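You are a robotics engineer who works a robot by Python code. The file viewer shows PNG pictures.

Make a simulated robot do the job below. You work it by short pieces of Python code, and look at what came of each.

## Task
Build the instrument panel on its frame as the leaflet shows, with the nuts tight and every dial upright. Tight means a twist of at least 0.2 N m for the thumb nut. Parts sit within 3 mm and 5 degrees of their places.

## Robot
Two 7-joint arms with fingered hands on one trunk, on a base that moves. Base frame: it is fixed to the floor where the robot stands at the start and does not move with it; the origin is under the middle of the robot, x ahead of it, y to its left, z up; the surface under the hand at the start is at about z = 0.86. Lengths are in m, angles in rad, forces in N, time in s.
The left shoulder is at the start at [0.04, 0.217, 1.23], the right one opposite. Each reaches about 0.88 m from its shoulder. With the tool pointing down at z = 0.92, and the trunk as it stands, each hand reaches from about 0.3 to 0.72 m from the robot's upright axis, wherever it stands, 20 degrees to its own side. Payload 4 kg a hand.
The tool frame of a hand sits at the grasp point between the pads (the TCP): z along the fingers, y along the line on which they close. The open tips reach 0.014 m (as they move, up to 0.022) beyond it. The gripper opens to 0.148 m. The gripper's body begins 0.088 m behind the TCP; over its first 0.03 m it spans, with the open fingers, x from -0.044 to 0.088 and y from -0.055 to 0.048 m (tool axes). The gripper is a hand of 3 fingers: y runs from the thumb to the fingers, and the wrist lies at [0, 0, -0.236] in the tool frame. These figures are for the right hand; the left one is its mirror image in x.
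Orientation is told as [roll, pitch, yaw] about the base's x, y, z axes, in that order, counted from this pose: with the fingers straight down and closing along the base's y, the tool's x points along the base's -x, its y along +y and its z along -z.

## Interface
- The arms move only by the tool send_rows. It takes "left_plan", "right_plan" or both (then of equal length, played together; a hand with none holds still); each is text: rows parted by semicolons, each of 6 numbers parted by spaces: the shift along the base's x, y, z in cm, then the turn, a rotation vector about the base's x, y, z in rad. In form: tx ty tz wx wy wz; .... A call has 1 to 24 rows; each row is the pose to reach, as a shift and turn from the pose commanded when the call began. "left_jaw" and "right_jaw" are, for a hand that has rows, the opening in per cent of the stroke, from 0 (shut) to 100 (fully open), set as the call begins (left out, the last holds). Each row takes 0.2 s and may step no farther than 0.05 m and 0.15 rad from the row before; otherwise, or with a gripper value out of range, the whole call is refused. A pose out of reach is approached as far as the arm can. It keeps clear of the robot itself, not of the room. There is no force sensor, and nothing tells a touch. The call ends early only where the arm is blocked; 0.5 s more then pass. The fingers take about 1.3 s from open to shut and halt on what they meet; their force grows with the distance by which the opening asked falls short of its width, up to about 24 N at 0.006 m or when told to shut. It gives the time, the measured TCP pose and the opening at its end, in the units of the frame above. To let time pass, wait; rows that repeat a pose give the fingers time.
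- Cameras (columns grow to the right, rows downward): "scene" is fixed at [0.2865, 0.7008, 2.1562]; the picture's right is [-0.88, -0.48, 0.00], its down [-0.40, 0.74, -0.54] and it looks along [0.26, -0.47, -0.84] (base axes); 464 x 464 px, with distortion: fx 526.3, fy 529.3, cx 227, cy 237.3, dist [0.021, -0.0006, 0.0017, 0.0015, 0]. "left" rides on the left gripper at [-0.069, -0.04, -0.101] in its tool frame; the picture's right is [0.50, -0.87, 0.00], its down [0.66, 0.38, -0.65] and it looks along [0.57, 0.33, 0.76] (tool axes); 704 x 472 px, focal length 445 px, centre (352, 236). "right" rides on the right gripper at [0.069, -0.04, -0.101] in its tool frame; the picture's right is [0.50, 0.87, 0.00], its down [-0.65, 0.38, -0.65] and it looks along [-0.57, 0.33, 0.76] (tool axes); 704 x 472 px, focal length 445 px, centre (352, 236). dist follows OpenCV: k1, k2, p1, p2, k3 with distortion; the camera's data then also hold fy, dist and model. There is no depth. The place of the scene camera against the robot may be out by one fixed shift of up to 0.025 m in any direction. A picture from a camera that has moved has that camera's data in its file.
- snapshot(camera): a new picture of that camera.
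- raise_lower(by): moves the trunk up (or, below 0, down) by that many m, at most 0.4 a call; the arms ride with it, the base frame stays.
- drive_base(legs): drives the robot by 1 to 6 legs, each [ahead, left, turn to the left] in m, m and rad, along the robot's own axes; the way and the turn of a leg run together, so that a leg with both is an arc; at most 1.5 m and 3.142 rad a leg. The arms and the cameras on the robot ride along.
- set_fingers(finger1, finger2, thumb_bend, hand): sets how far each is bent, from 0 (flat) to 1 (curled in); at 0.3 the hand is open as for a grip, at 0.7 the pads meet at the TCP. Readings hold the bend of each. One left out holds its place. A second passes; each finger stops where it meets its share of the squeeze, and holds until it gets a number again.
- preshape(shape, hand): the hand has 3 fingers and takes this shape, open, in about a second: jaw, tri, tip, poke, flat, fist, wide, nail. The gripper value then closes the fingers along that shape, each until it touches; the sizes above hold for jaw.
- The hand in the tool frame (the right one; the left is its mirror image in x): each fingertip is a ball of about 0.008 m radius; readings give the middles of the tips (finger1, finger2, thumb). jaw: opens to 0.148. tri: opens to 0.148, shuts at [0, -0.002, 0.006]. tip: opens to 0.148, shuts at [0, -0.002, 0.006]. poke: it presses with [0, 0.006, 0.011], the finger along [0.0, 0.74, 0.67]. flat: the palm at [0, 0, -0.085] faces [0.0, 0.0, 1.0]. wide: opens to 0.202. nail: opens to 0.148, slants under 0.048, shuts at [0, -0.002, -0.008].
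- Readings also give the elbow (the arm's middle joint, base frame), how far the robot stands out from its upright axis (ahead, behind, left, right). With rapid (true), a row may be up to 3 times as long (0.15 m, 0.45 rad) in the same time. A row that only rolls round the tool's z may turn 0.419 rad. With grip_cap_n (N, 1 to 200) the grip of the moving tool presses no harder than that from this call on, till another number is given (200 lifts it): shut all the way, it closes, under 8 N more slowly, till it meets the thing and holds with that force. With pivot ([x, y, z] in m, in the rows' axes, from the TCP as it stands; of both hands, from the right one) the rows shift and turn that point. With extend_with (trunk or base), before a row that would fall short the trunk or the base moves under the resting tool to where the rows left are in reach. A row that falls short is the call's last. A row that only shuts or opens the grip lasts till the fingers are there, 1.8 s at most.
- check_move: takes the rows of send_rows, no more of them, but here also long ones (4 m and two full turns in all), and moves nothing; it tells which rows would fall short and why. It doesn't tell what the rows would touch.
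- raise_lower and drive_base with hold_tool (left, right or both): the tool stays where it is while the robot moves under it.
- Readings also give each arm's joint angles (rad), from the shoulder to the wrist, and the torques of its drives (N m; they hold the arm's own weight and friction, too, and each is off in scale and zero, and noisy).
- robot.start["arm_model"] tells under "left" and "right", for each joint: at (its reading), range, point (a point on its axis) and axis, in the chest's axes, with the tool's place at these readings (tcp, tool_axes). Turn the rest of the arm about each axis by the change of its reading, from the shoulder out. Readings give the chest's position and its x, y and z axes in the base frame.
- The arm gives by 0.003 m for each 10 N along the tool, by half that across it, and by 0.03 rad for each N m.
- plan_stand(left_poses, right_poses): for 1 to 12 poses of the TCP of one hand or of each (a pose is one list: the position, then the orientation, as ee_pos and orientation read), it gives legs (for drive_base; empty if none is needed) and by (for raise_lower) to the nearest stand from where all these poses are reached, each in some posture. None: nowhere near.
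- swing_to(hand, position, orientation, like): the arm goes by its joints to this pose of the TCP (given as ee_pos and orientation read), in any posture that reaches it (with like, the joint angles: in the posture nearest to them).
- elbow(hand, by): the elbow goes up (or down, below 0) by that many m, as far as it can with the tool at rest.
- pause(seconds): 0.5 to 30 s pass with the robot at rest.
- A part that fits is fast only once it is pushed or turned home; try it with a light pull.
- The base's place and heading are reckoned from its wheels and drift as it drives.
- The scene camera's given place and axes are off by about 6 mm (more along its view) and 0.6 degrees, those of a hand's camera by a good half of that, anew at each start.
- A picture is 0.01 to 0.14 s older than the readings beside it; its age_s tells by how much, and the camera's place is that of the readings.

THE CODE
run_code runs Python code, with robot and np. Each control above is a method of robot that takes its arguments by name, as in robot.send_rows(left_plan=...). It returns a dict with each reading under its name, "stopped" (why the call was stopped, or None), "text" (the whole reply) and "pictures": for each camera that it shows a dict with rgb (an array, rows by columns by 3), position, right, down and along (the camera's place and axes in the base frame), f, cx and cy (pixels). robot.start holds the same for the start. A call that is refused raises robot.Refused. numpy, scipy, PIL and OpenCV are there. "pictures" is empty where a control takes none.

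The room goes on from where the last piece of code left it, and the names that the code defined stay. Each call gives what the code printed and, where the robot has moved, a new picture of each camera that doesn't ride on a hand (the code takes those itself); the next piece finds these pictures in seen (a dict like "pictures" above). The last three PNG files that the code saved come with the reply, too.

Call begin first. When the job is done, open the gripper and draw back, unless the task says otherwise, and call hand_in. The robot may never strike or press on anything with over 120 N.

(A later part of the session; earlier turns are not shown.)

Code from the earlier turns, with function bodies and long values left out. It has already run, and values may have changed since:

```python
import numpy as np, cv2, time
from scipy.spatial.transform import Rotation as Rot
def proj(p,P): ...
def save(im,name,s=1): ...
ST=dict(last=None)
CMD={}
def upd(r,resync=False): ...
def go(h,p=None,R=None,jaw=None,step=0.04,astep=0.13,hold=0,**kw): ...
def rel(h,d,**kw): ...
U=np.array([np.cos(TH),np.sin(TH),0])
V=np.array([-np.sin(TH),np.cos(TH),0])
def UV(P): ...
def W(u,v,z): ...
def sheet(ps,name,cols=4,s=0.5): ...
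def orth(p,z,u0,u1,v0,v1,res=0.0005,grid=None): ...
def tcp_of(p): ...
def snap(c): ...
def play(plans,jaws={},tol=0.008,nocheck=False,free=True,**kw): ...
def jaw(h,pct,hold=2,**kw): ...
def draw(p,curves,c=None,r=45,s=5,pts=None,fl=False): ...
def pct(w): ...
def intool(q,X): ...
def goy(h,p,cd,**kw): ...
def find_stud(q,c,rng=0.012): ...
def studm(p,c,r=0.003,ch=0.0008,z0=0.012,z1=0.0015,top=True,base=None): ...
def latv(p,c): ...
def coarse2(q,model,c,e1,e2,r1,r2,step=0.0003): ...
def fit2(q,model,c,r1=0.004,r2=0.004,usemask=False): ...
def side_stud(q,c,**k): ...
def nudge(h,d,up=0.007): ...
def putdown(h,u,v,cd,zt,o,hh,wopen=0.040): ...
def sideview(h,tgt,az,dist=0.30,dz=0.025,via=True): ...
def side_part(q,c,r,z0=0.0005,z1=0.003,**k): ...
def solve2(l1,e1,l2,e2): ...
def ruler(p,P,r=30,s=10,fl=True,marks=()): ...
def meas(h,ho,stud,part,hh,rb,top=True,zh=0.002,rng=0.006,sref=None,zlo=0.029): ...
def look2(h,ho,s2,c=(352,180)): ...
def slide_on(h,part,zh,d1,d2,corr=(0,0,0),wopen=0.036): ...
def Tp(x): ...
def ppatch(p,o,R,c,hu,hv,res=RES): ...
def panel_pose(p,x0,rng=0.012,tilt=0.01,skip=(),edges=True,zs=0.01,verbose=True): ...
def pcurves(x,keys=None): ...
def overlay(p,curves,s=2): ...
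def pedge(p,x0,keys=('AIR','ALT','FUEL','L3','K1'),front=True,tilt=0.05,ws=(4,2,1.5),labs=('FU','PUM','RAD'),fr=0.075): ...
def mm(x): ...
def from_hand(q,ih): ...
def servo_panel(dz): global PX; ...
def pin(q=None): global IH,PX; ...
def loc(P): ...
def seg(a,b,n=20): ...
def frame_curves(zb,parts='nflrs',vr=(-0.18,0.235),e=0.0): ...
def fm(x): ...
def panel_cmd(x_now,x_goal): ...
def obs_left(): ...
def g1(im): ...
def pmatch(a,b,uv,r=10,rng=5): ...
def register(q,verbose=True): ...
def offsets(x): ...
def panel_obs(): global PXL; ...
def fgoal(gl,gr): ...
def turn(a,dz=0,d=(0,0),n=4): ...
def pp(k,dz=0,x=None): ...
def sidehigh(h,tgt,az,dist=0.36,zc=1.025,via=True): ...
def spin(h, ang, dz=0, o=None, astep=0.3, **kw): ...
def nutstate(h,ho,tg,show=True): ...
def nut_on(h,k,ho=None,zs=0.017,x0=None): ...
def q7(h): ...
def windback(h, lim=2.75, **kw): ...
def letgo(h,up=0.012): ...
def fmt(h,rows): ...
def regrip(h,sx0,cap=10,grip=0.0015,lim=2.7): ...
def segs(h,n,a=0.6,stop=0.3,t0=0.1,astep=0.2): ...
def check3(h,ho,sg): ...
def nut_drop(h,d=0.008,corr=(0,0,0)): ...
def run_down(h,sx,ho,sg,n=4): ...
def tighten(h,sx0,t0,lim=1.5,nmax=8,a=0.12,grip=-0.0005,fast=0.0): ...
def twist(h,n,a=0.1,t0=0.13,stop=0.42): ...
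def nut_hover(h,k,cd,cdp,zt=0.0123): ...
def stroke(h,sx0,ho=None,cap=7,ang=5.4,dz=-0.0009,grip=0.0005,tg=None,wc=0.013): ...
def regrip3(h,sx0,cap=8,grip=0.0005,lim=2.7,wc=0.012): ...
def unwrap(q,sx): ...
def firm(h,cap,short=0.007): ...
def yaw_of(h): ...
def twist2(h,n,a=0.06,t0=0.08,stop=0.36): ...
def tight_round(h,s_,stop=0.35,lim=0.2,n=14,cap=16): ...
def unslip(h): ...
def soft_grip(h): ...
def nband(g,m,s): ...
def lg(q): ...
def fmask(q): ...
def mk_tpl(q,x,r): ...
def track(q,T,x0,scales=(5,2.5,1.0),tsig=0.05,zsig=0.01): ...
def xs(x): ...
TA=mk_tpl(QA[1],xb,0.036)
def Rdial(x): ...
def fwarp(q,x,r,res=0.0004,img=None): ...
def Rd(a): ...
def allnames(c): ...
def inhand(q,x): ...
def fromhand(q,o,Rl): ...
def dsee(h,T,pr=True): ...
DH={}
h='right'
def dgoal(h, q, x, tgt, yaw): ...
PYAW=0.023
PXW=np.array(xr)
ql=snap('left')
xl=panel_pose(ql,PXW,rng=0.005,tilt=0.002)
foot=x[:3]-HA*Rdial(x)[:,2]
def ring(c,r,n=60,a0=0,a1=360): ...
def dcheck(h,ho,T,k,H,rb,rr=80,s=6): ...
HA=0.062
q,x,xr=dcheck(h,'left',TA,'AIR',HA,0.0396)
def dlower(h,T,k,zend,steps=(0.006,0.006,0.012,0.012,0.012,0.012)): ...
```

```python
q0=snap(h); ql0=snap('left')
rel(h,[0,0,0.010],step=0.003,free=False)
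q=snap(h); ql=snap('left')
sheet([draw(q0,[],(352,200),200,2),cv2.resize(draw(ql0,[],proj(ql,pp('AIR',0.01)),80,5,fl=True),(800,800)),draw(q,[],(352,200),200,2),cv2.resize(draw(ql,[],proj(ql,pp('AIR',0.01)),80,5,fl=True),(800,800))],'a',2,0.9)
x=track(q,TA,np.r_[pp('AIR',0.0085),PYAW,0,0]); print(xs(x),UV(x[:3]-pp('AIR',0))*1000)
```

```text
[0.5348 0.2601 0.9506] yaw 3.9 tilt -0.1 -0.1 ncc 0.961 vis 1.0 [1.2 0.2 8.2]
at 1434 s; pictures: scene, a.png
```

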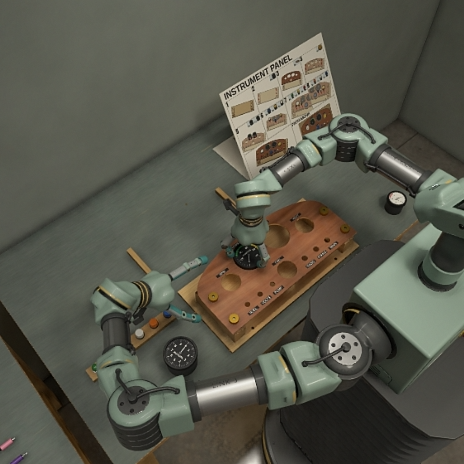

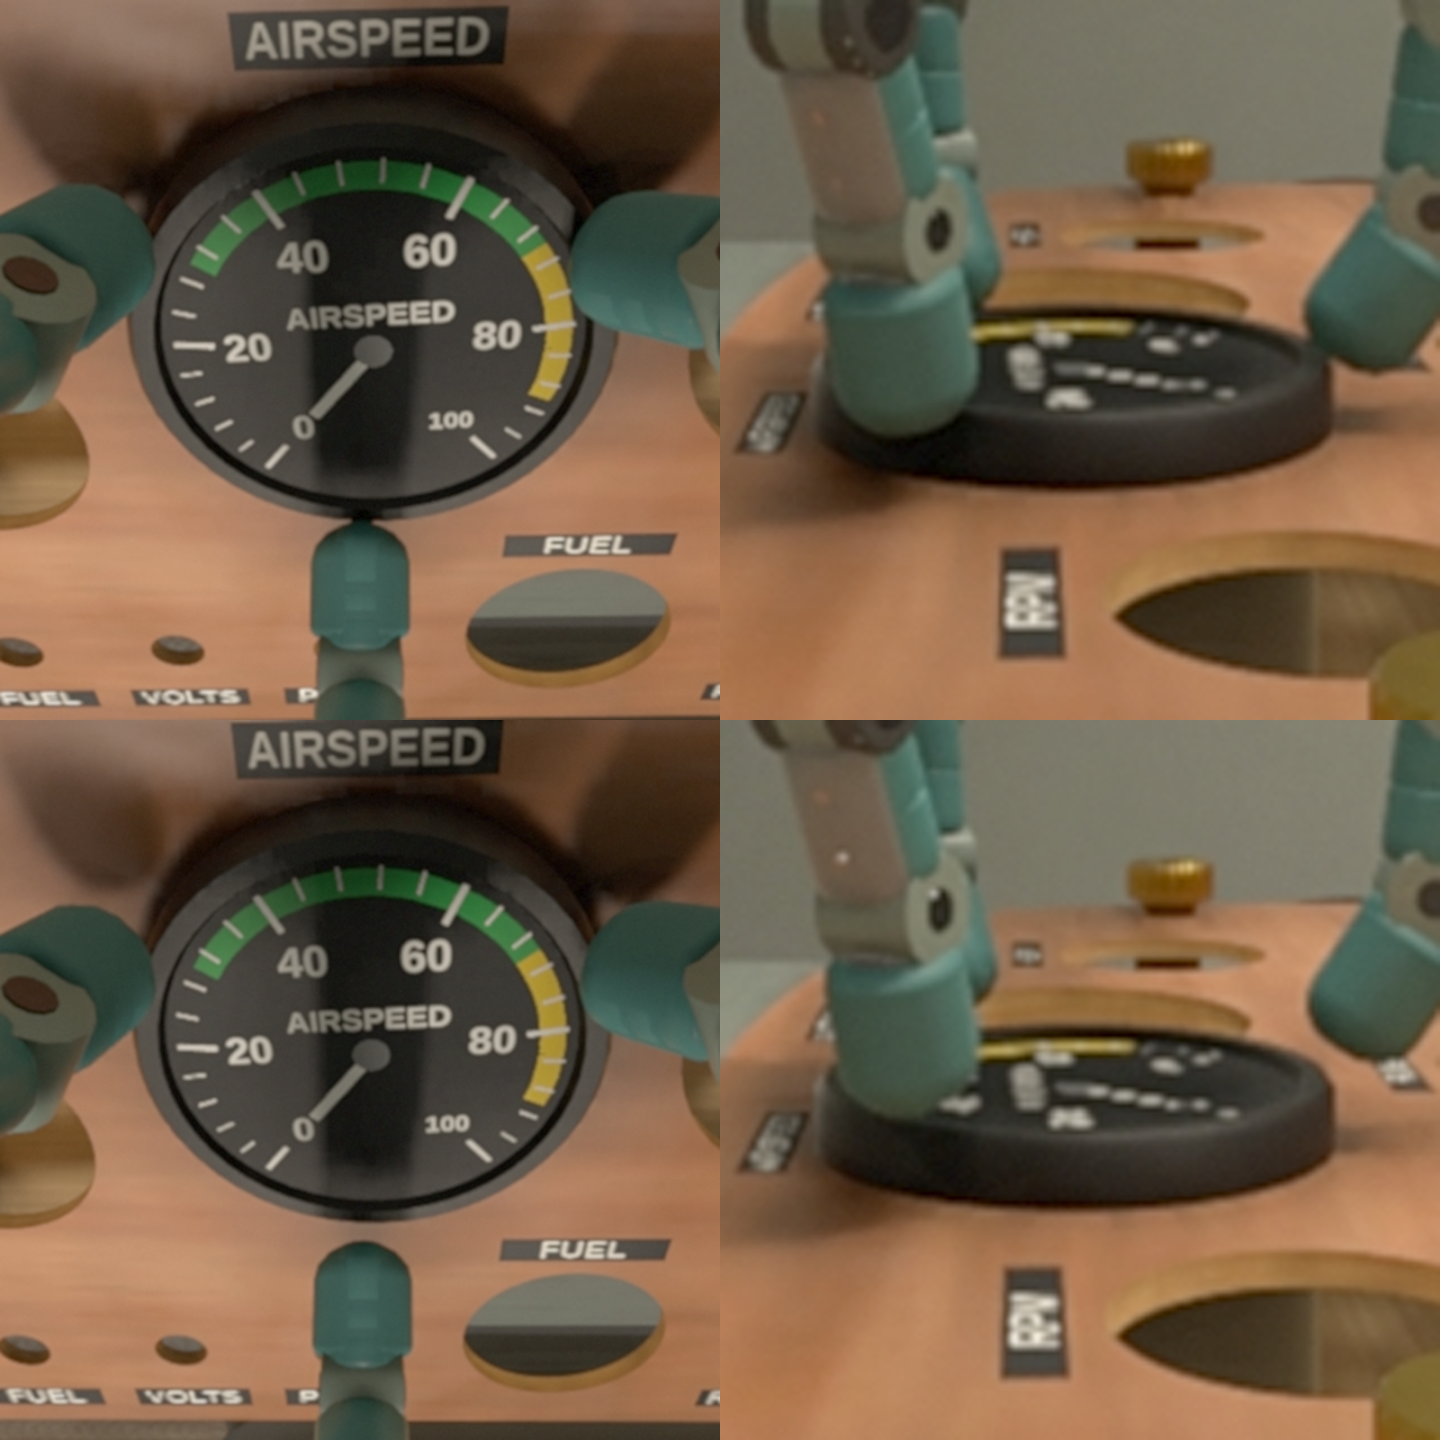

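```python
def dstate(h,T,k,x0=None,zf=0.0085):
    q=snap(h); xr=panel_pose(q,PXW,rng=0.005,tilt=0.002,verbose=False); seen_=xr is not None; xr=xr if seen_ else PXW
    x=track(q,T,np.r_[pp(k,zf,xr),PYAW,0,0] if x0 is None else x0)
    print(k,'offset',(UV(x[:3]-pp(k,0,xr))*1000).round(1),'yaw vs panel %.1f'%np.degrees(x[3]-xr[3]),'(panel %.1f %s)'%(np.degrees(xr[3]),seen_),xs(x)); return q,x,xr
rel(h,[0,0,0.01],step=0.005); jaw(h,pct(0.098),hold=3)
q,x,xr=dstate(h,TA,'AIR',x)
d=x[:3]-tcp_of(q)[0]; zt=xr[2]+0.0160; rel(h,[d[0],d[1],zt-tcp_of(q)[0][2]],step=0.004,free=False)
q,x,xr=dstate(h,TA,'AIR',x); DH[h]=inhand(q,x); print((DH[h][0]*1000).round(1),ST['last'][h+'_joint torques'])
for w_,c_ in [(0.089,6),(0.085,7),(0.081,7)]:
    jaw(h,pct(w_),hold=3,grip_cap_n=c_); q,x=dsee(h,TA); print('   ',ST['last'][h+'_fingertips'],ST['last'][h+'_joint torques'])
ql=snap('left'); save(draw(ql,[],proj(ql,pp('AIR',0.01)),80,6,fl=True),'a')
```

```text
AIR offset [ 0.1 -0.1  8.2] yaw vs panel 2.4 (panel 1.6 True) [0.5346 0.2597 0.9501] yaw 3.9 tilt -0.1 -0.1 ncc 0.963 vis 1.0
AIR offset [-0.1 -0.3  8.1] yaw vs panel 2.3 (panel 1.6 True) [0.5347 0.2591 0.9499] yaw 3.9 tilt -0.0 -0.2 ncc 0.961 vis 1.0
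[0.  0.9 9.4] [19.37, -2.11, 8.88, -1.2, -0.15, -0.22, 0.13]
[0.5347 0.2597 0.9509] yaw 3.9 tilt -0.1 -0.2 ncc 0.96 vis 1.0 in hand [0.9 0.8 8.2] w 0.0895
    [[0.0466, 0.0253, 0.0059], [-0.0467, 0.0255, 0.0054], [0.0001, -0.0526, 0.0062]] [19.85, -1.89, 9.13, -1.04, -0.05, -0.12, 0.04]
[0.5347 0.2597 0.9508] yaw 3.9 tilt -0.1 -0.2 ncc 0.96 vis 1.0 in hand [0.7 0.7 8.4] w 0.0851
    [[0.0443, 0.0253, 0.0059], [-0.0439, 0.0254, 0.0063], [-0.0001, -0.0498, 0.0062]] [19.57, -2.03, 9.3, -1.4, -0.04, -0.19, 0.04]
[0.5346 0.2595 0.9506] yaw 3.9 tilt -0.1 -0.1 ncc 0.96 vis 1.0 in hand [0.7 0.6 8.5] w 0.0807
    [[0.0434, 0.0248, 0.0057], [-0.0419, 0.0236, 0.0062], [-0.001, -0.0477, 0.0057]] [19.64, -1.84, 9.49, -1.56, -0.27, -0.4, 0.07]
at 1442 s; pictures: scene, a.png
```

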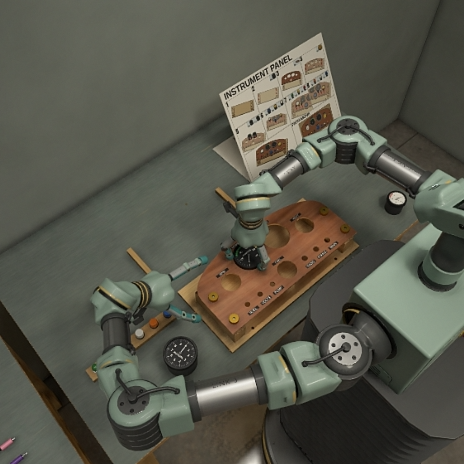

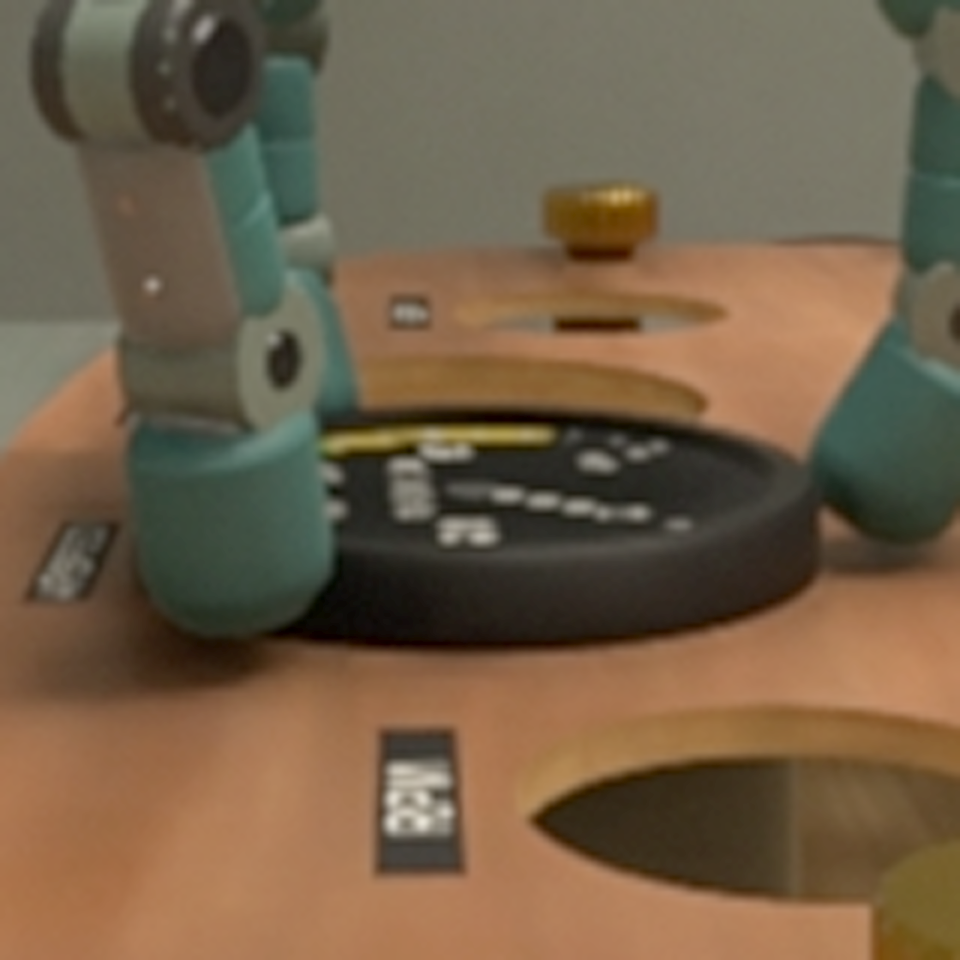

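```python
jaw(h,pct(0.092),hold=3); rel(h,[0,0,-0.0022],step=0.002,free=False); q,x=dsee(h,TA); print(ST['last'][h+'_joint torques'])
for w_,c_ in [(0.085,7),(0.081,7),(0.078,7)]:
    jaw(h,pct(w_),hold=3,grip_cap_n=c_); q,x=dsee(h,TA); print('   ',ST['last'][h+'_fingertips'],ST['last'][h+'_joint torques'])
play({h:spin(h,-0.04,astep=0.02)},free=False); q,x=dsee(h,TA); print('   ',ST['last'][h+'_fingertips'],ST['last'][h+'_joint torques'])
ql=snap('left'); save(draw(ql,[],proj(ql,pp('AIR',0.01)),80,6,fl=True),'a')
```

```text
[0.5344 0.26   0.9499] yaw 3.8 tilt -0.1 -0.3 ncc 0.96 vis 1.0 in hand [0.3 0.8 6.8] w 0.0915
[18.89, -1.22, 8.47, -1.26, -0.05, -0.09, 0.11]
[0.5351 0.2603 0.9501] yaw 3.8 tilt -0.1 -0.2 ncc 0.958 vis 1.0 in hand [ 0.4 -0.1  6.3] w 0.0851
    [[0.0439, 0.0263, 0.0052], [-0.0444, 0.025, 0.0055], [-0.0002, -0.0511, 0.006]] [18.8, -2.09, 8.21, -1.52, -0.16, -0.3, 0.11]
[0.5348 0.2604 0.95  ] yaw 3.8 tilt 0.0 -0.2 ncc 0.958 vis 1.0 in hand [0.7 0.5 6.8] w 0.078
    [[0.0417, 0.0239, 0.0067], [-0.0407, 0.0238, 0.0054], [-0.0011, -0.0467, 0.0059]] [18.38, -0.82, 7.03, -1.76, -0.42, 0.01, 0.13]
[0.5344 0.2609 0.9499] yaw 1.2 tilt -0.1 -0.2 ncc 0.958 vis 1.0 in hand [0.  0.2 6.7] w 0.0773
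    [[0.0407, 0.0224, 0.0073], [-0.0413, 0.0236, 0.0061], [-0.0011, -0.0467, 0.0059]] [17.99, -1.05, 6.91, -2.14, -0.36, -0.03, 0.11]
[0.534  0.2607 0.9499] yaw -0.6 tilt -0.1 -0.1 ncc 0.96 vis 1.0 in hand [-0.   0.3  6.6] w 0.0754
    [[0.0398, 0.0225, 0.006], [-0.0413, 0.0236, 0.0061], [0.0005, -0.0463, 0.0062]] [19.09, -1.49, 8.37, -1.53, -0.27, -0.05, 0.12]
at 1450 s; pictures: scene, a.png
```

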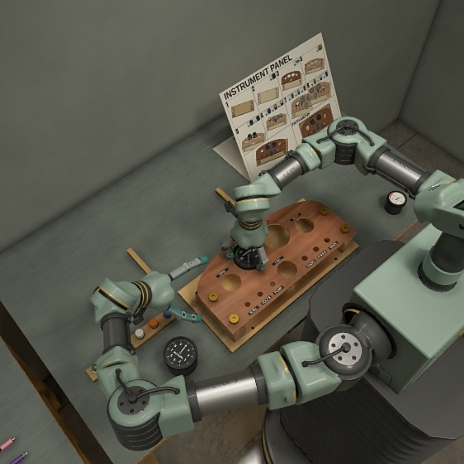

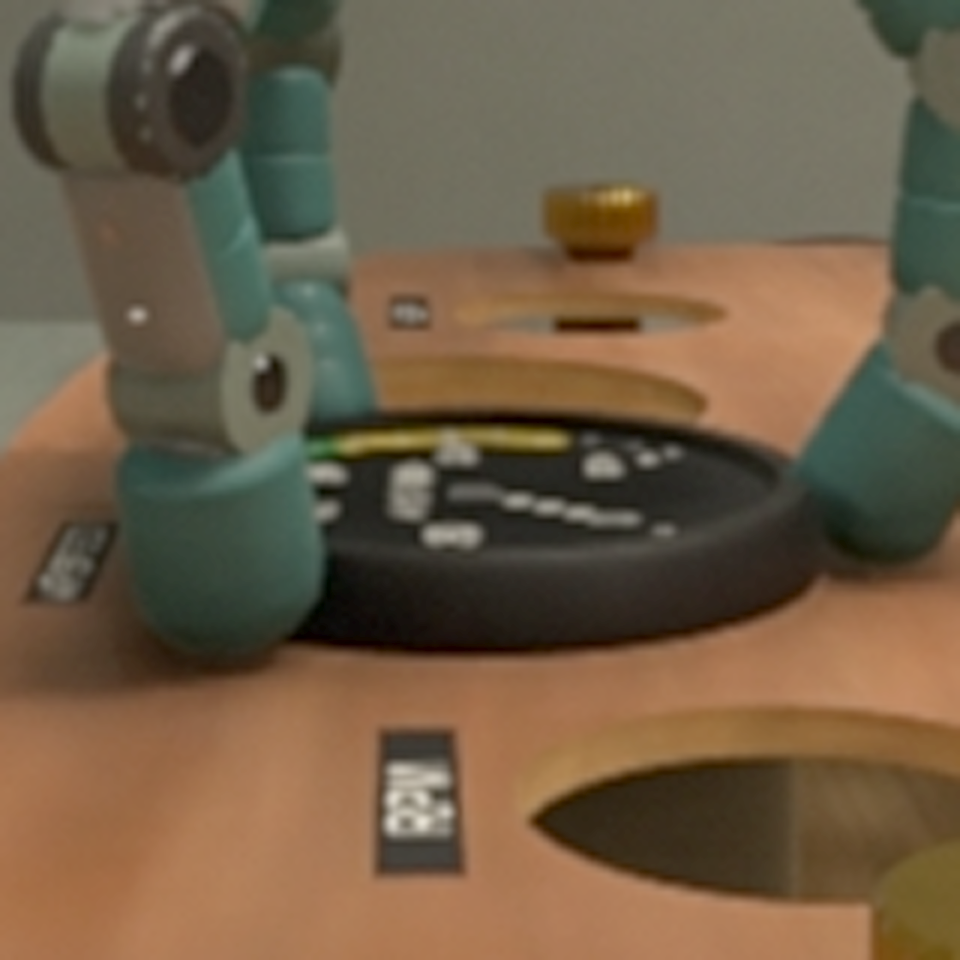

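```python
play({h:spin(h,0.034,astep=0.017)},free=False); q,x=dsee(h,TA)
jaw(h,pct(0.096),hold=3); rel(h,[0,0,0.02],step=0.005)
q,x,xr=dstate(h,TA,'AIR',x)
ql=snap('left'); sheet([draw(q,[],(352,200),200,2.4),draw(ql,[],proj(ql,pp('AIR',0.01)),80,6,fl=True)],'a',2,0.8)
```

```text
[0.5347 0.2596 0.9498] yaw -0.3 tilt 0.0 -0.1 ncc 0.959 vis 1.0 in hand [0.4 0.4 6.7] w 0.0767
AIR offset [0.8 0.4 8.2] yaw vs panel -1.8 (panel 1.5 True) [0.5334 0.261  0.9507] yaw -0.3 tilt -0.1 -0.1 ncc 0.963 vis 1.0
at 1454 s; pictures: scene, a.png
```

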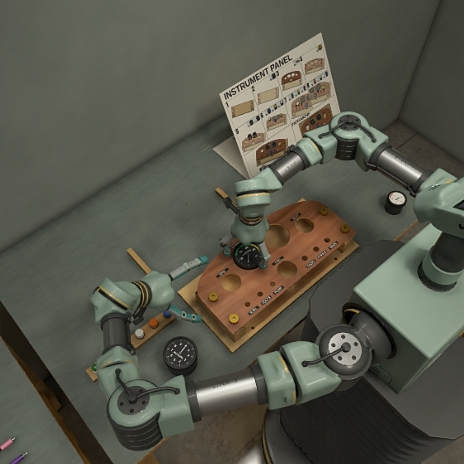

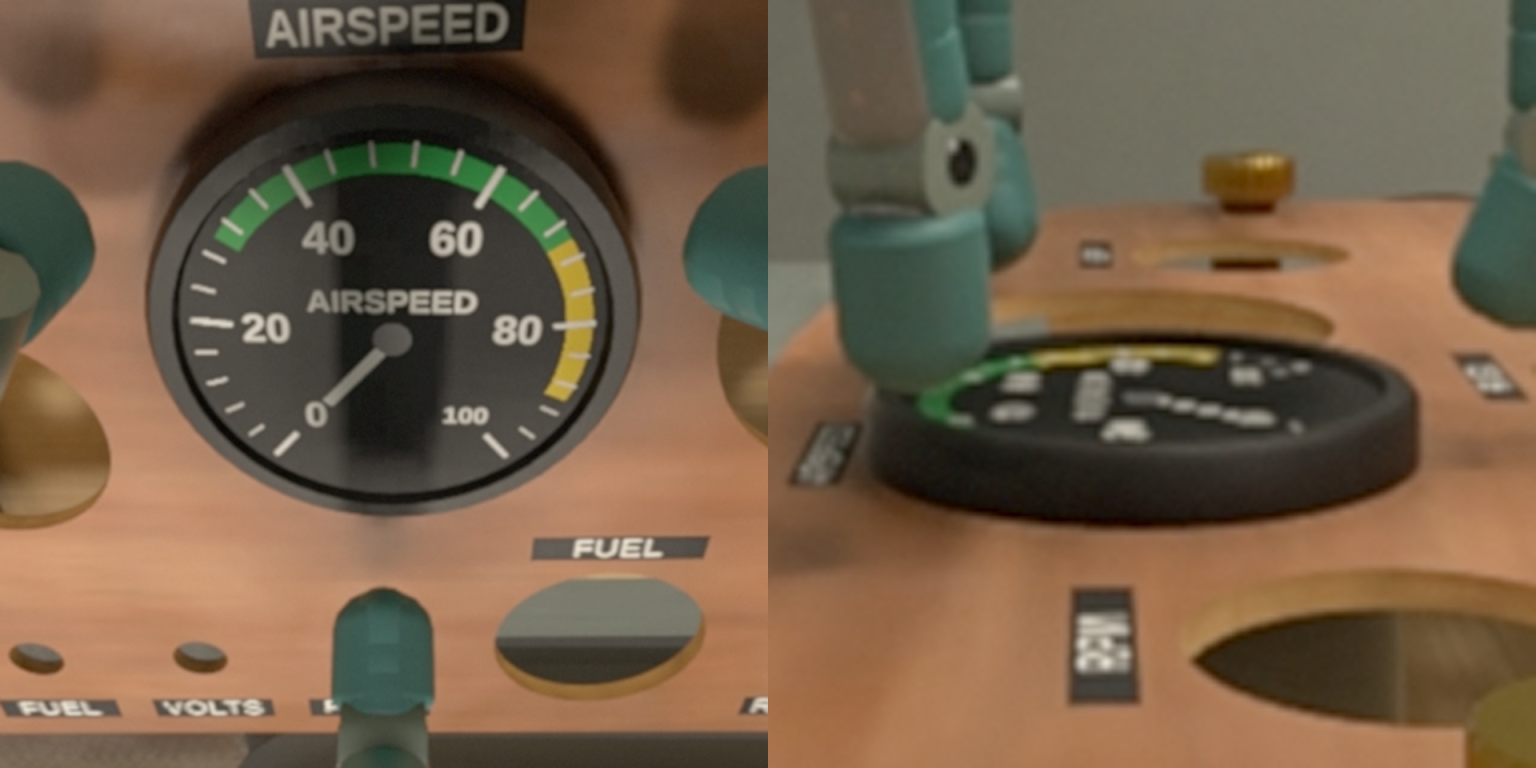

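```python
def dturn(h,T,k,x,D,tol=0.5):
    q,x,xr=dstate(h,T,k,x); goal=xr[3]
    d=x[:3]-tcp_of(q)[0]; rel(h,[d[0],d[1],d[2]+0.0068],step=0.004,free=False)
    q=snap(h); x=track(q,T,x); DH[h]=inhand(q,x)
    for w_ in [D+0.002,D-0.002,D-0.006]: jaw(h,pct(w_),hold=3,grip_cap_n=7)
    q=snap(h); x=track(q,T,x)
    for i in range(12):
        e=goal-x[3]; print('  err %.1f'%np.degrees(-e),'w',ST['last'][h+'_width'],track.ncc)
        if abs(np.degrees(e))<tol or track.ncc<0.6: break
        play({h:spin(h,np.clip(e,-0.03,0.03) if abs(e)>0.012 else np.sign(e)*0.012,astep=0.015)},free=False); q=snap(h); x=track(q,T,x)
    jaw(h,pct(D+0.010),hold=3); rel(h,[0,0,0.02],step=0.005)
    return dstate(h,T,k,x)
q,x,xr=dturn(h,TA,'AIR',x,0.086)
```

```text
AIR offset [0.8 0.4 8.2] yaw vs panel -1.8 (panel 1.5 True) [0.5334 0.261  0.9507] yaw -0.3 tilt -0.1 -0.1 ncc 0.963 vis 1.0
  err -1.8 w 0.0809 0.959
  err -0.1 w 0.0814 0.96
AIR offset [ 0.8 -0.   8.1] yaw vs panel -0.2 (panel 1.5 True) [0.5352 0.2597 0.9506] yaw 1.3 tilt -0.0 -0.1 ncc 0.964 vis 1.0
at 1463 s; pictures: scene
```

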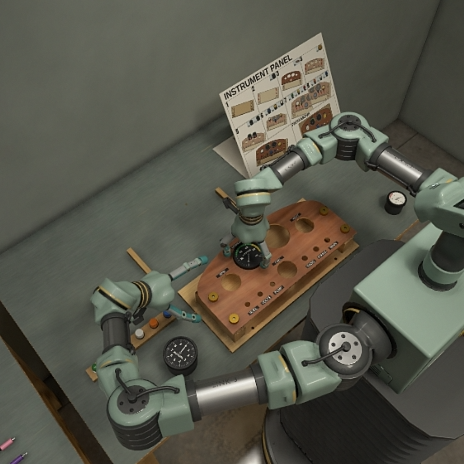

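```python
rel('right',[0,0,0.10],step=0.025); goy('right',W(0.54,0.0,1.10),-30,step=0.04)
h='left'
rel(h,[0,0,0.08],step=0.03)
goy(h,W(0.45,0.56,1.10),-21,step=0.04,jaw=100); go(h,W(0.445,0.559,0.985),step=0.02)
qa=snap(h)
goy(h,W(0.445,0.559,0.985),-111,step=0.02)
qb=snap(h); QB=[qa,qb]; print(q7(h),ST['last']['left_shape'])
sheet([orth(qq,0.924,0.385,0.505,0.50,0.62,res=0.00016,grid=0.02) for qq in (qa,qb)],'b',2,1)
```

```text
-2.616 tri
at 1477 s; pictures: scene, b.png
```

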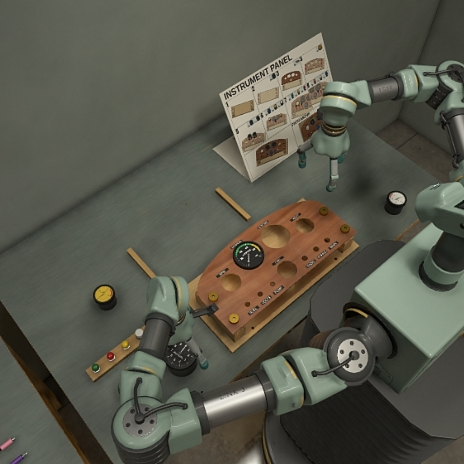

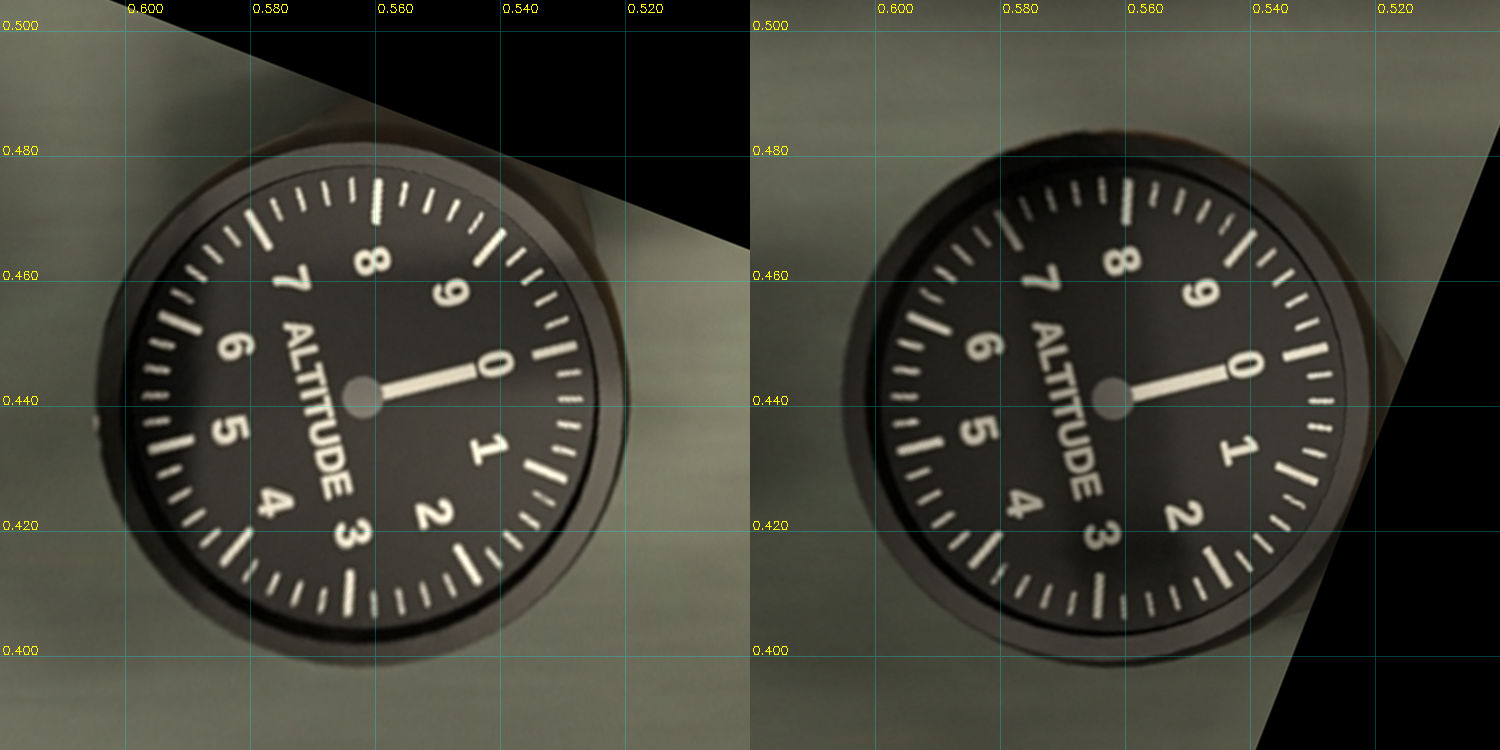

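```python
def showtpl(q,x,r):
    im=fwarp(q,x,r,res=r/400)[0].copy(); n=im.shape[0]//2; cv2.line(im,(n,0),(n,2*n),(255,0,255),1)
    for y in range(0,2*n+1,50): cv2.line(im,(0,y),(2*n,y),(255,0,255),1)
    return im
xB=np.r_[W(0.4415,0.5619,0.924),np.radians(-76.3),0,0]
TB=mk_tpl(QB[0],xB,0.036); x=track(QB[1],TB,xB); print(xs(x)); im1=showtpl(QB[0],xB,0.044)
def dpick(h,T,x,D,zf=0.0,cap=12,last=0.010):
    jaw(h,pct(D+0.020),hold=3)
    q=snap(h); x=track(q,T,x); print(xs(x)); assert track.ncc>0.6
    d=x[:3]-tcp_of(q)[0]; rel(h,[d[0],d[1],d[2]+0.020],step=0.01)
    q=snap(h); x=track(q,T,x); print(xs(x),(intool(q,x[:3])*1000).round(1)); assert track.ncc>0.6
    d=x[:3]-tcp_of(q)[0]; rel(h,[d[0],d[1],d[2]+zf],step=0.005)
    q=snap(h); x=track(q,T,x); DH[h]=inhand(q,x); print(xs(x),(DH[h][0]*1000).round(1))
    for w_,c_ in [(D+0.004,7),(D-0.001,10),(D-0.005,cap),(D-last,cap)]:
        jaw(h,pct(w_),hold=3,grip_cap_n=c_); q,x=dsee(h,T); print('   ',ST['last'][h+'_fingertips'])
    rel(h,[0,0,0.006],step=0.003); q,x=dsee(h,T); upd(robot.pause(seconds=2)); q,x=dsee(h,T); return q,x
q,x=dpick(h,TB,x,0.086)
sheet([im1,cv2.resize(draw(q,[],(352,236),236,2),im1.shape[:2])],'a',2,0.9)
```

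```text
[0.4411 0.5615 0.925 ] yaw -76.4 tilt -0.2 -0.2 ncc 0.981 vis 1.0
[0.4411 0.5615 0.9251] yaw -76.4 tilt -0.2 -0.2 ncc 0.98 vis 1.0
[0.4398 0.5617 0.9248] yaw -76.4 tilt -0.1 -0.2 ncc 0.975 vis 1.0 [-0.4  0.9 20.5]
[0.4402 0.5619 0.9239] yaw -76.4 tilt -0.2 -0.1 ncc 0.969 vis 1.0 [-0.1 -0.9  0.5]
[0.4398 0.5613 0.9243] yaw -76.4 tilt -0.2 -0.1 ncc 0.97 vis 1.0 in hand [-0.4 -1.3  0.2] w 0.0898
    [[-0.0461, 0.0274, 0.0065], [0.0465, 0.0267, 0.0058], [-0.0002, -0.0524, 0.0064]]
[0.44   0.5612 0.9244] yaw -76.4 tilt -0.2 -0.1 ncc 0.969 vis 1.0 in hand [-0.5 -1.1  0.1] w 0.0853
    [[-0.0441, 0.0249, 0.006], [0.044, 0.0258, 0.0051], [0.0002, -0.0507, 0.0061]]
[0.44   0.5612 0.9242] yaw -76.4 tilt -0.2 -0.1 ncc 0.969 vis 1.0 in hand [-0.6 -1.2  0.3] w 0.0816
    [[-0.0422, 0.0239, 0.0056], [0.042, 0.0246, 0.0057], [-0.0001, -0.0489, 0.0057]]
[0.44   0.5612 0.9243] yaw -76.4 tilt -0.2 -0.1 ncc 0.969 vis 1.0 in hand [-0.7 -1.   0. ] w 0.0795
    [[-0.0403, 0.024, 0.0058], [0.0415, 0.0242, 0.006], [-0.0004, -0.0483, 0.0054]]
[0.4397 0.5616 0.9304] yaw -76.3 tilt -0.2 -0.1 ncc 0.969 vis 1.0 in hand [-0.7 -1.   0.2] w 0.0795
[0.4397 0.5616 0.9305] yaw -76.3 tilt -0.2 -0.1 ncc 0.969 vis 1.0 in hand [-0.7 -1.   0.2] w 0.0795
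at 1490 s; pictures: scene, a.png
```

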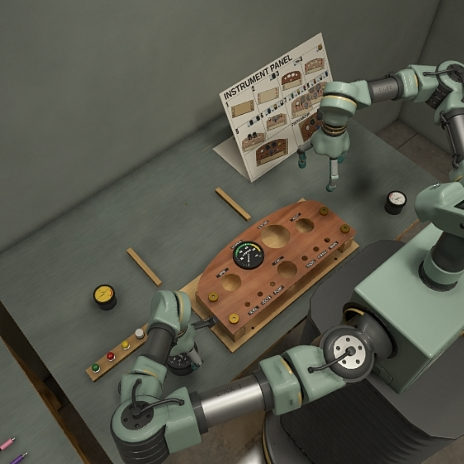

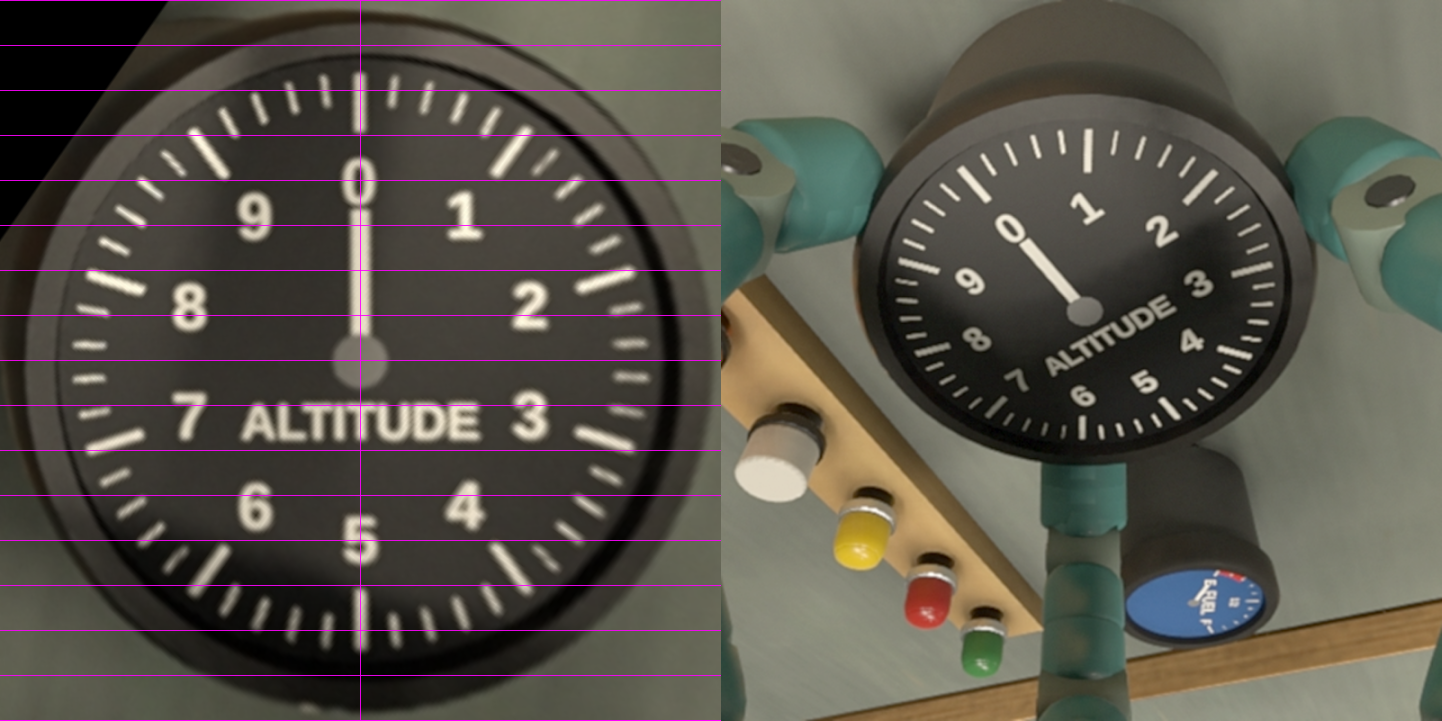

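```python
h='left'
rel(h,[0,0,0.13],step=0.02); q,x=dsee(h,TB)
sidehigh('right',pp('ALT',0.01),-90,dist=0.33)
def dhover(h,ho,T,k,H,cdp):
    goy(h,pp(k,H+0.055),cdp,step=0.025); q,x=dsee(h,T)
    xr=panel_pose(q,PXW,rng=0.008,tilt=0.002); xr=PXW if xr is None else xr
    go(h,*dgoal(h,q,x,pp(k,H+0.03,xr),xr[3]),step=0.01); q,x=dsee(h,T)
    xr2=panel_pose(q,xr,rng=0.005,tilt=0.002); xr=xr if xr2 is None else xr2
    go(h,*dgoal(h,q,x,pp(k,H+0.012,xr),xr[3]),step=0.005)
    return dcheck(h,ho,T,k,H,0)
q,x,xr=dhover(h,'right',TB,'ALT',HA,-33)
```

```text
[0.4417 0.5604 1.0591] yaw -76.4 tilt -0.2 -0.2 ncc 0.968 vis 1.0 in hand [-0.7 -0.9  0.3] w 0.0795
observer tips [[0.487, -0.056, 0.994], [0.536, -0.001, 1.057], [0.585, -0.055, 0.995]]
[0.5349 0.1586 1.059 ] yaw 1.6 tilt 0.2 0.1 ncc 0.939 vis 1.0 in hand [-0.9 -0.9  0.3] w 0.0794
labels ['FU2', 'VOL'] rms 0.0 pose [ 0.4595  0.208   0.9429  0.0201 -0.0002 -0.0013]
[0.5364 0.1613 1.0343] yaw 1.2 tilt 0.2 -0.0 ncc 0.939 vis 1.0 in hand [-0.9 -0.9  0.3] w 0.0794
labels ['FU2', 'VOL'] rms 0.0 pose [ 0.4607  0.2077  0.9431  0.0212 -0.0002 -0.0013]
[0.5363 0.1579 1.018 ] yaw 0.7 tilt 0.3 0.3 ncc 0.943 vis 1.0 in hand [-1.2 -0.9  0.3] w 0.0797
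foot-hole [ 0.2 -0.4 13.1] (panel seen)
at 1505 s; pictures: scene, a.png
```

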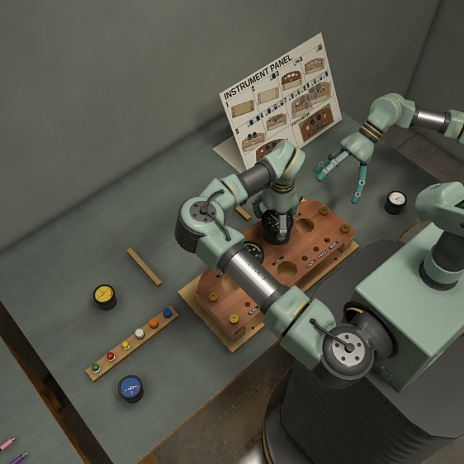

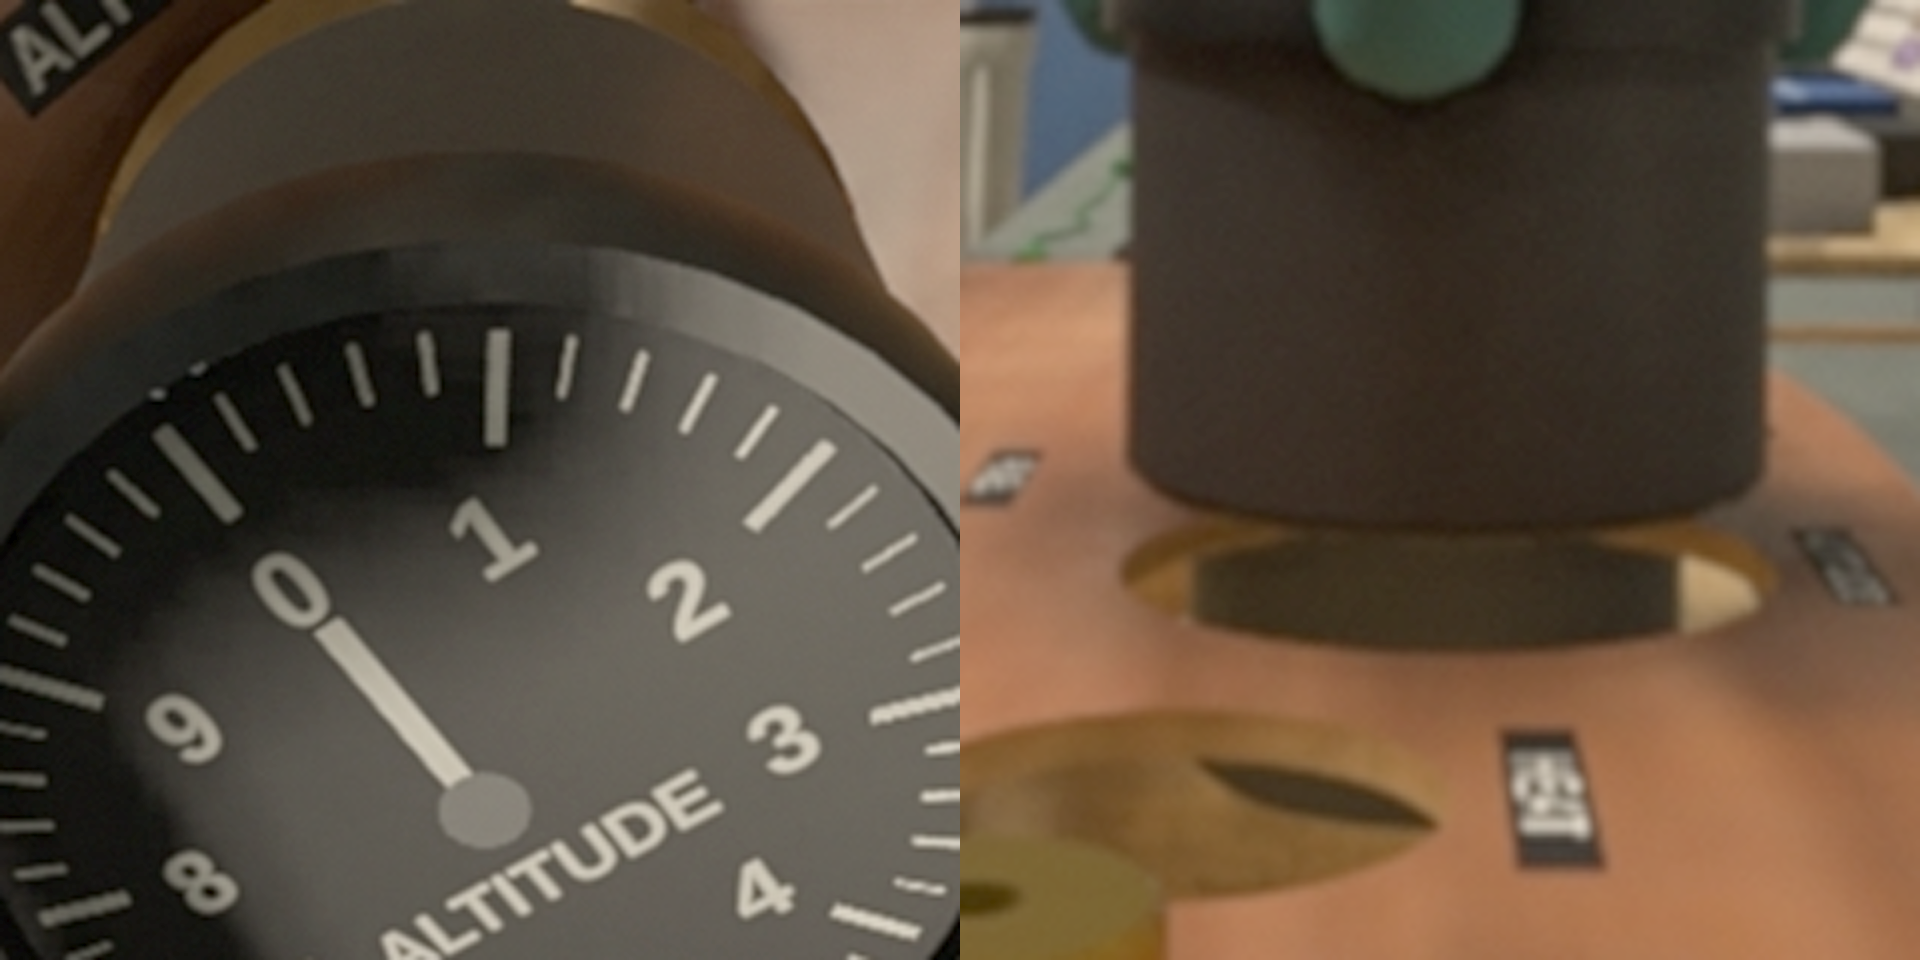

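```python
nudge(h,W(0.0005,0.0004,-0.0105)); q,x,xr=dcheck(h,'right',TB,'ALT',HA,0)
```

```text
[0.5375 0.1594 1.0074] yaw 0.9 tilt 0.3 0.1 ncc 0.963 vis 1.0 in hand [-1.2 -0.9  0.3] w 0.0797
foot-hole [1.4 0.4 2.9] (panel seen)
at 1506 s; pictures: scene, a.png
```

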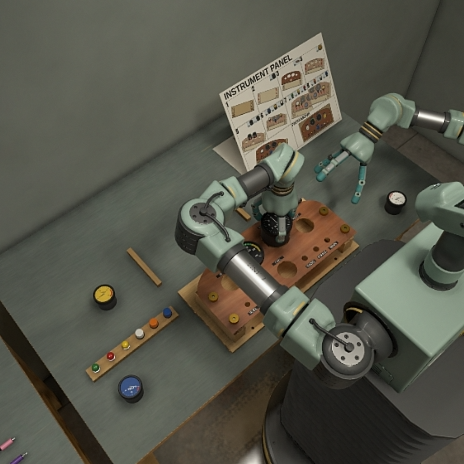

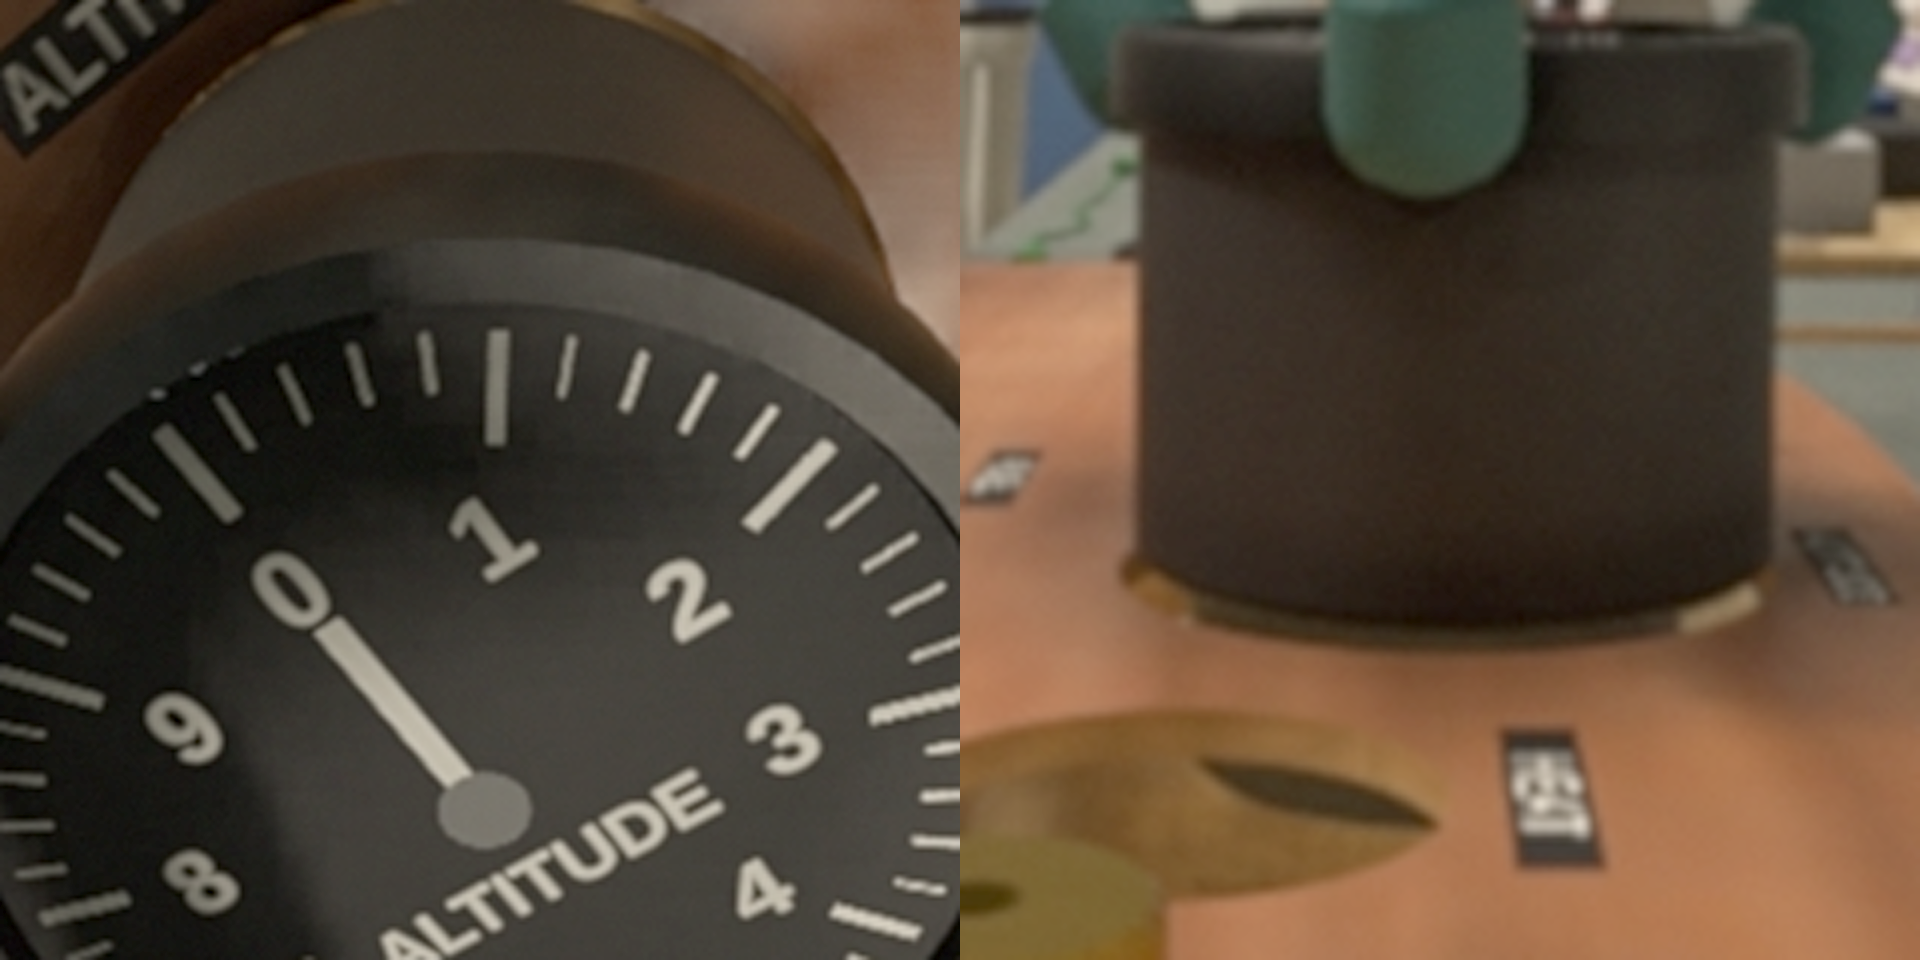

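```python
def dlower(h,T,k,zend,step=0.007):
    o0,R0=DH[h]; w0=ST['last'][h+'_width']
    while True:
        left=CMD[h][0][2]-zend
        if left<0.0003: break
        rel(h,[0,0,-min(step,left)],step=0.002,free=False); q,x=dsee(h,T); o,R=DH[h]
        lag=tcp_of(q)[0][2]-CMD[h][0][2]; da=np.degrees(np.linalg.norm(Rot.from_matrix(R@R0.T).as_rotvec()[:2])); print('    lag',round(lag*1000,1),'tilt in hand',round(da,1),ST['last'][h+'_joint torques'])
        assert abs(o[2]-o0[2])<0.0015 and lag<0.0025 and da<2.0 and track.ncc>0.6 and ST['last'][h+'_width']>w0-0.003,'changed'
    return q,x
nudge(h,W(-0.0006,-0.0002,0))
q,x=dlower(h,TB,'ALT',0.9428+0.0165)
ql=snap('right'); sheet([draw(q,[],(352,200),200,2.4),cv2.resize(draw(ql,[],proj(ql,pp('ALT',0.01)),80,6,fl=True),(960,960))],'a',2,0.8)
```

```text
[0.5358 0.1596 1.0014] yaw 1.2 tilt 0.2 0.3 ncc 0.963 vis 1.0 in hand [-1.  -0.8  0.4] w 0.0797
    lag 0.9 tilt in hand 0.1 [19.45, -0.16, 6.46, -0.1, -0.17, 0.01, 0.17]
[0.5366 0.16   0.9934] yaw 0.7 tilt 0.2 0.2 ncc 0.963 vis 1.0 in hand [-1.2 -0.8  0.4] w 0.0797
    lag -0.0 tilt in hand 0.1 [19.67, -0.68, 6.28, 0.05, -0.18, 0.01, 0.19]
[0.5369 0.1599 0.9861] yaw 1.0 tilt 0.1 0.2 ncc 0.963 vis 1.0 in hand [-1.1 -0.8  0.4] w 0.0797
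    lag -0.4 tilt in hand 0.1 [19.6, 0.17, 6.42, 0.05, -0.19, 0.0, 0.19]
[0.5378 0.1594 0.9783] yaw 1.1 tilt 0.2 0.3 ncc 0.963 vis 1.0 in hand [-1.1 -0.9  0.9] w 0.0769
    lag -0.6 tilt in hand 0.1 [19.65, -0.72, 6.65, -0.43, -0.15, 0.05, 0.13]
[0.5362 0.16   0.9682] yaw 0.6 tilt 0.0 0.2 ncc 0.963 vis 1.0 in hand [-1.5 -0.7  3.7] w 0.0768
    lag -0.9 tilt in hand 0.3 [19.74, 0.28, 6.45, 0.19, -0.21, 0.05, 0.12]
Traceback (most recent call last):
  File "code190", line 11, in <module>
    q,x=dlower(h,TB,'ALT',0.9428+0.0165)
        ~~~~~~^^^^^^^^^^^^^^^^^^^^^^^^^^
  File "code190", line 8, in dlower
    assert abs(o[2]-o0[2])<0.0015 and lag<0.0025 and da<2.0 and track.ncc>0.6 and ST['last'][h+'_width']>w0-0.003,'changed'
           ^^^^^^^^^^^^^^^^^^^^^^^^^^^^^^^^^^^^^^^^^^^^^^^^^^^^^^^^^^^^^^^^^^^^^^^^^^^^^^^^^^^^^^^^^^^^^^^^^^^^^^
AssertionError: changed
at 1514 s; pictures: scene
```

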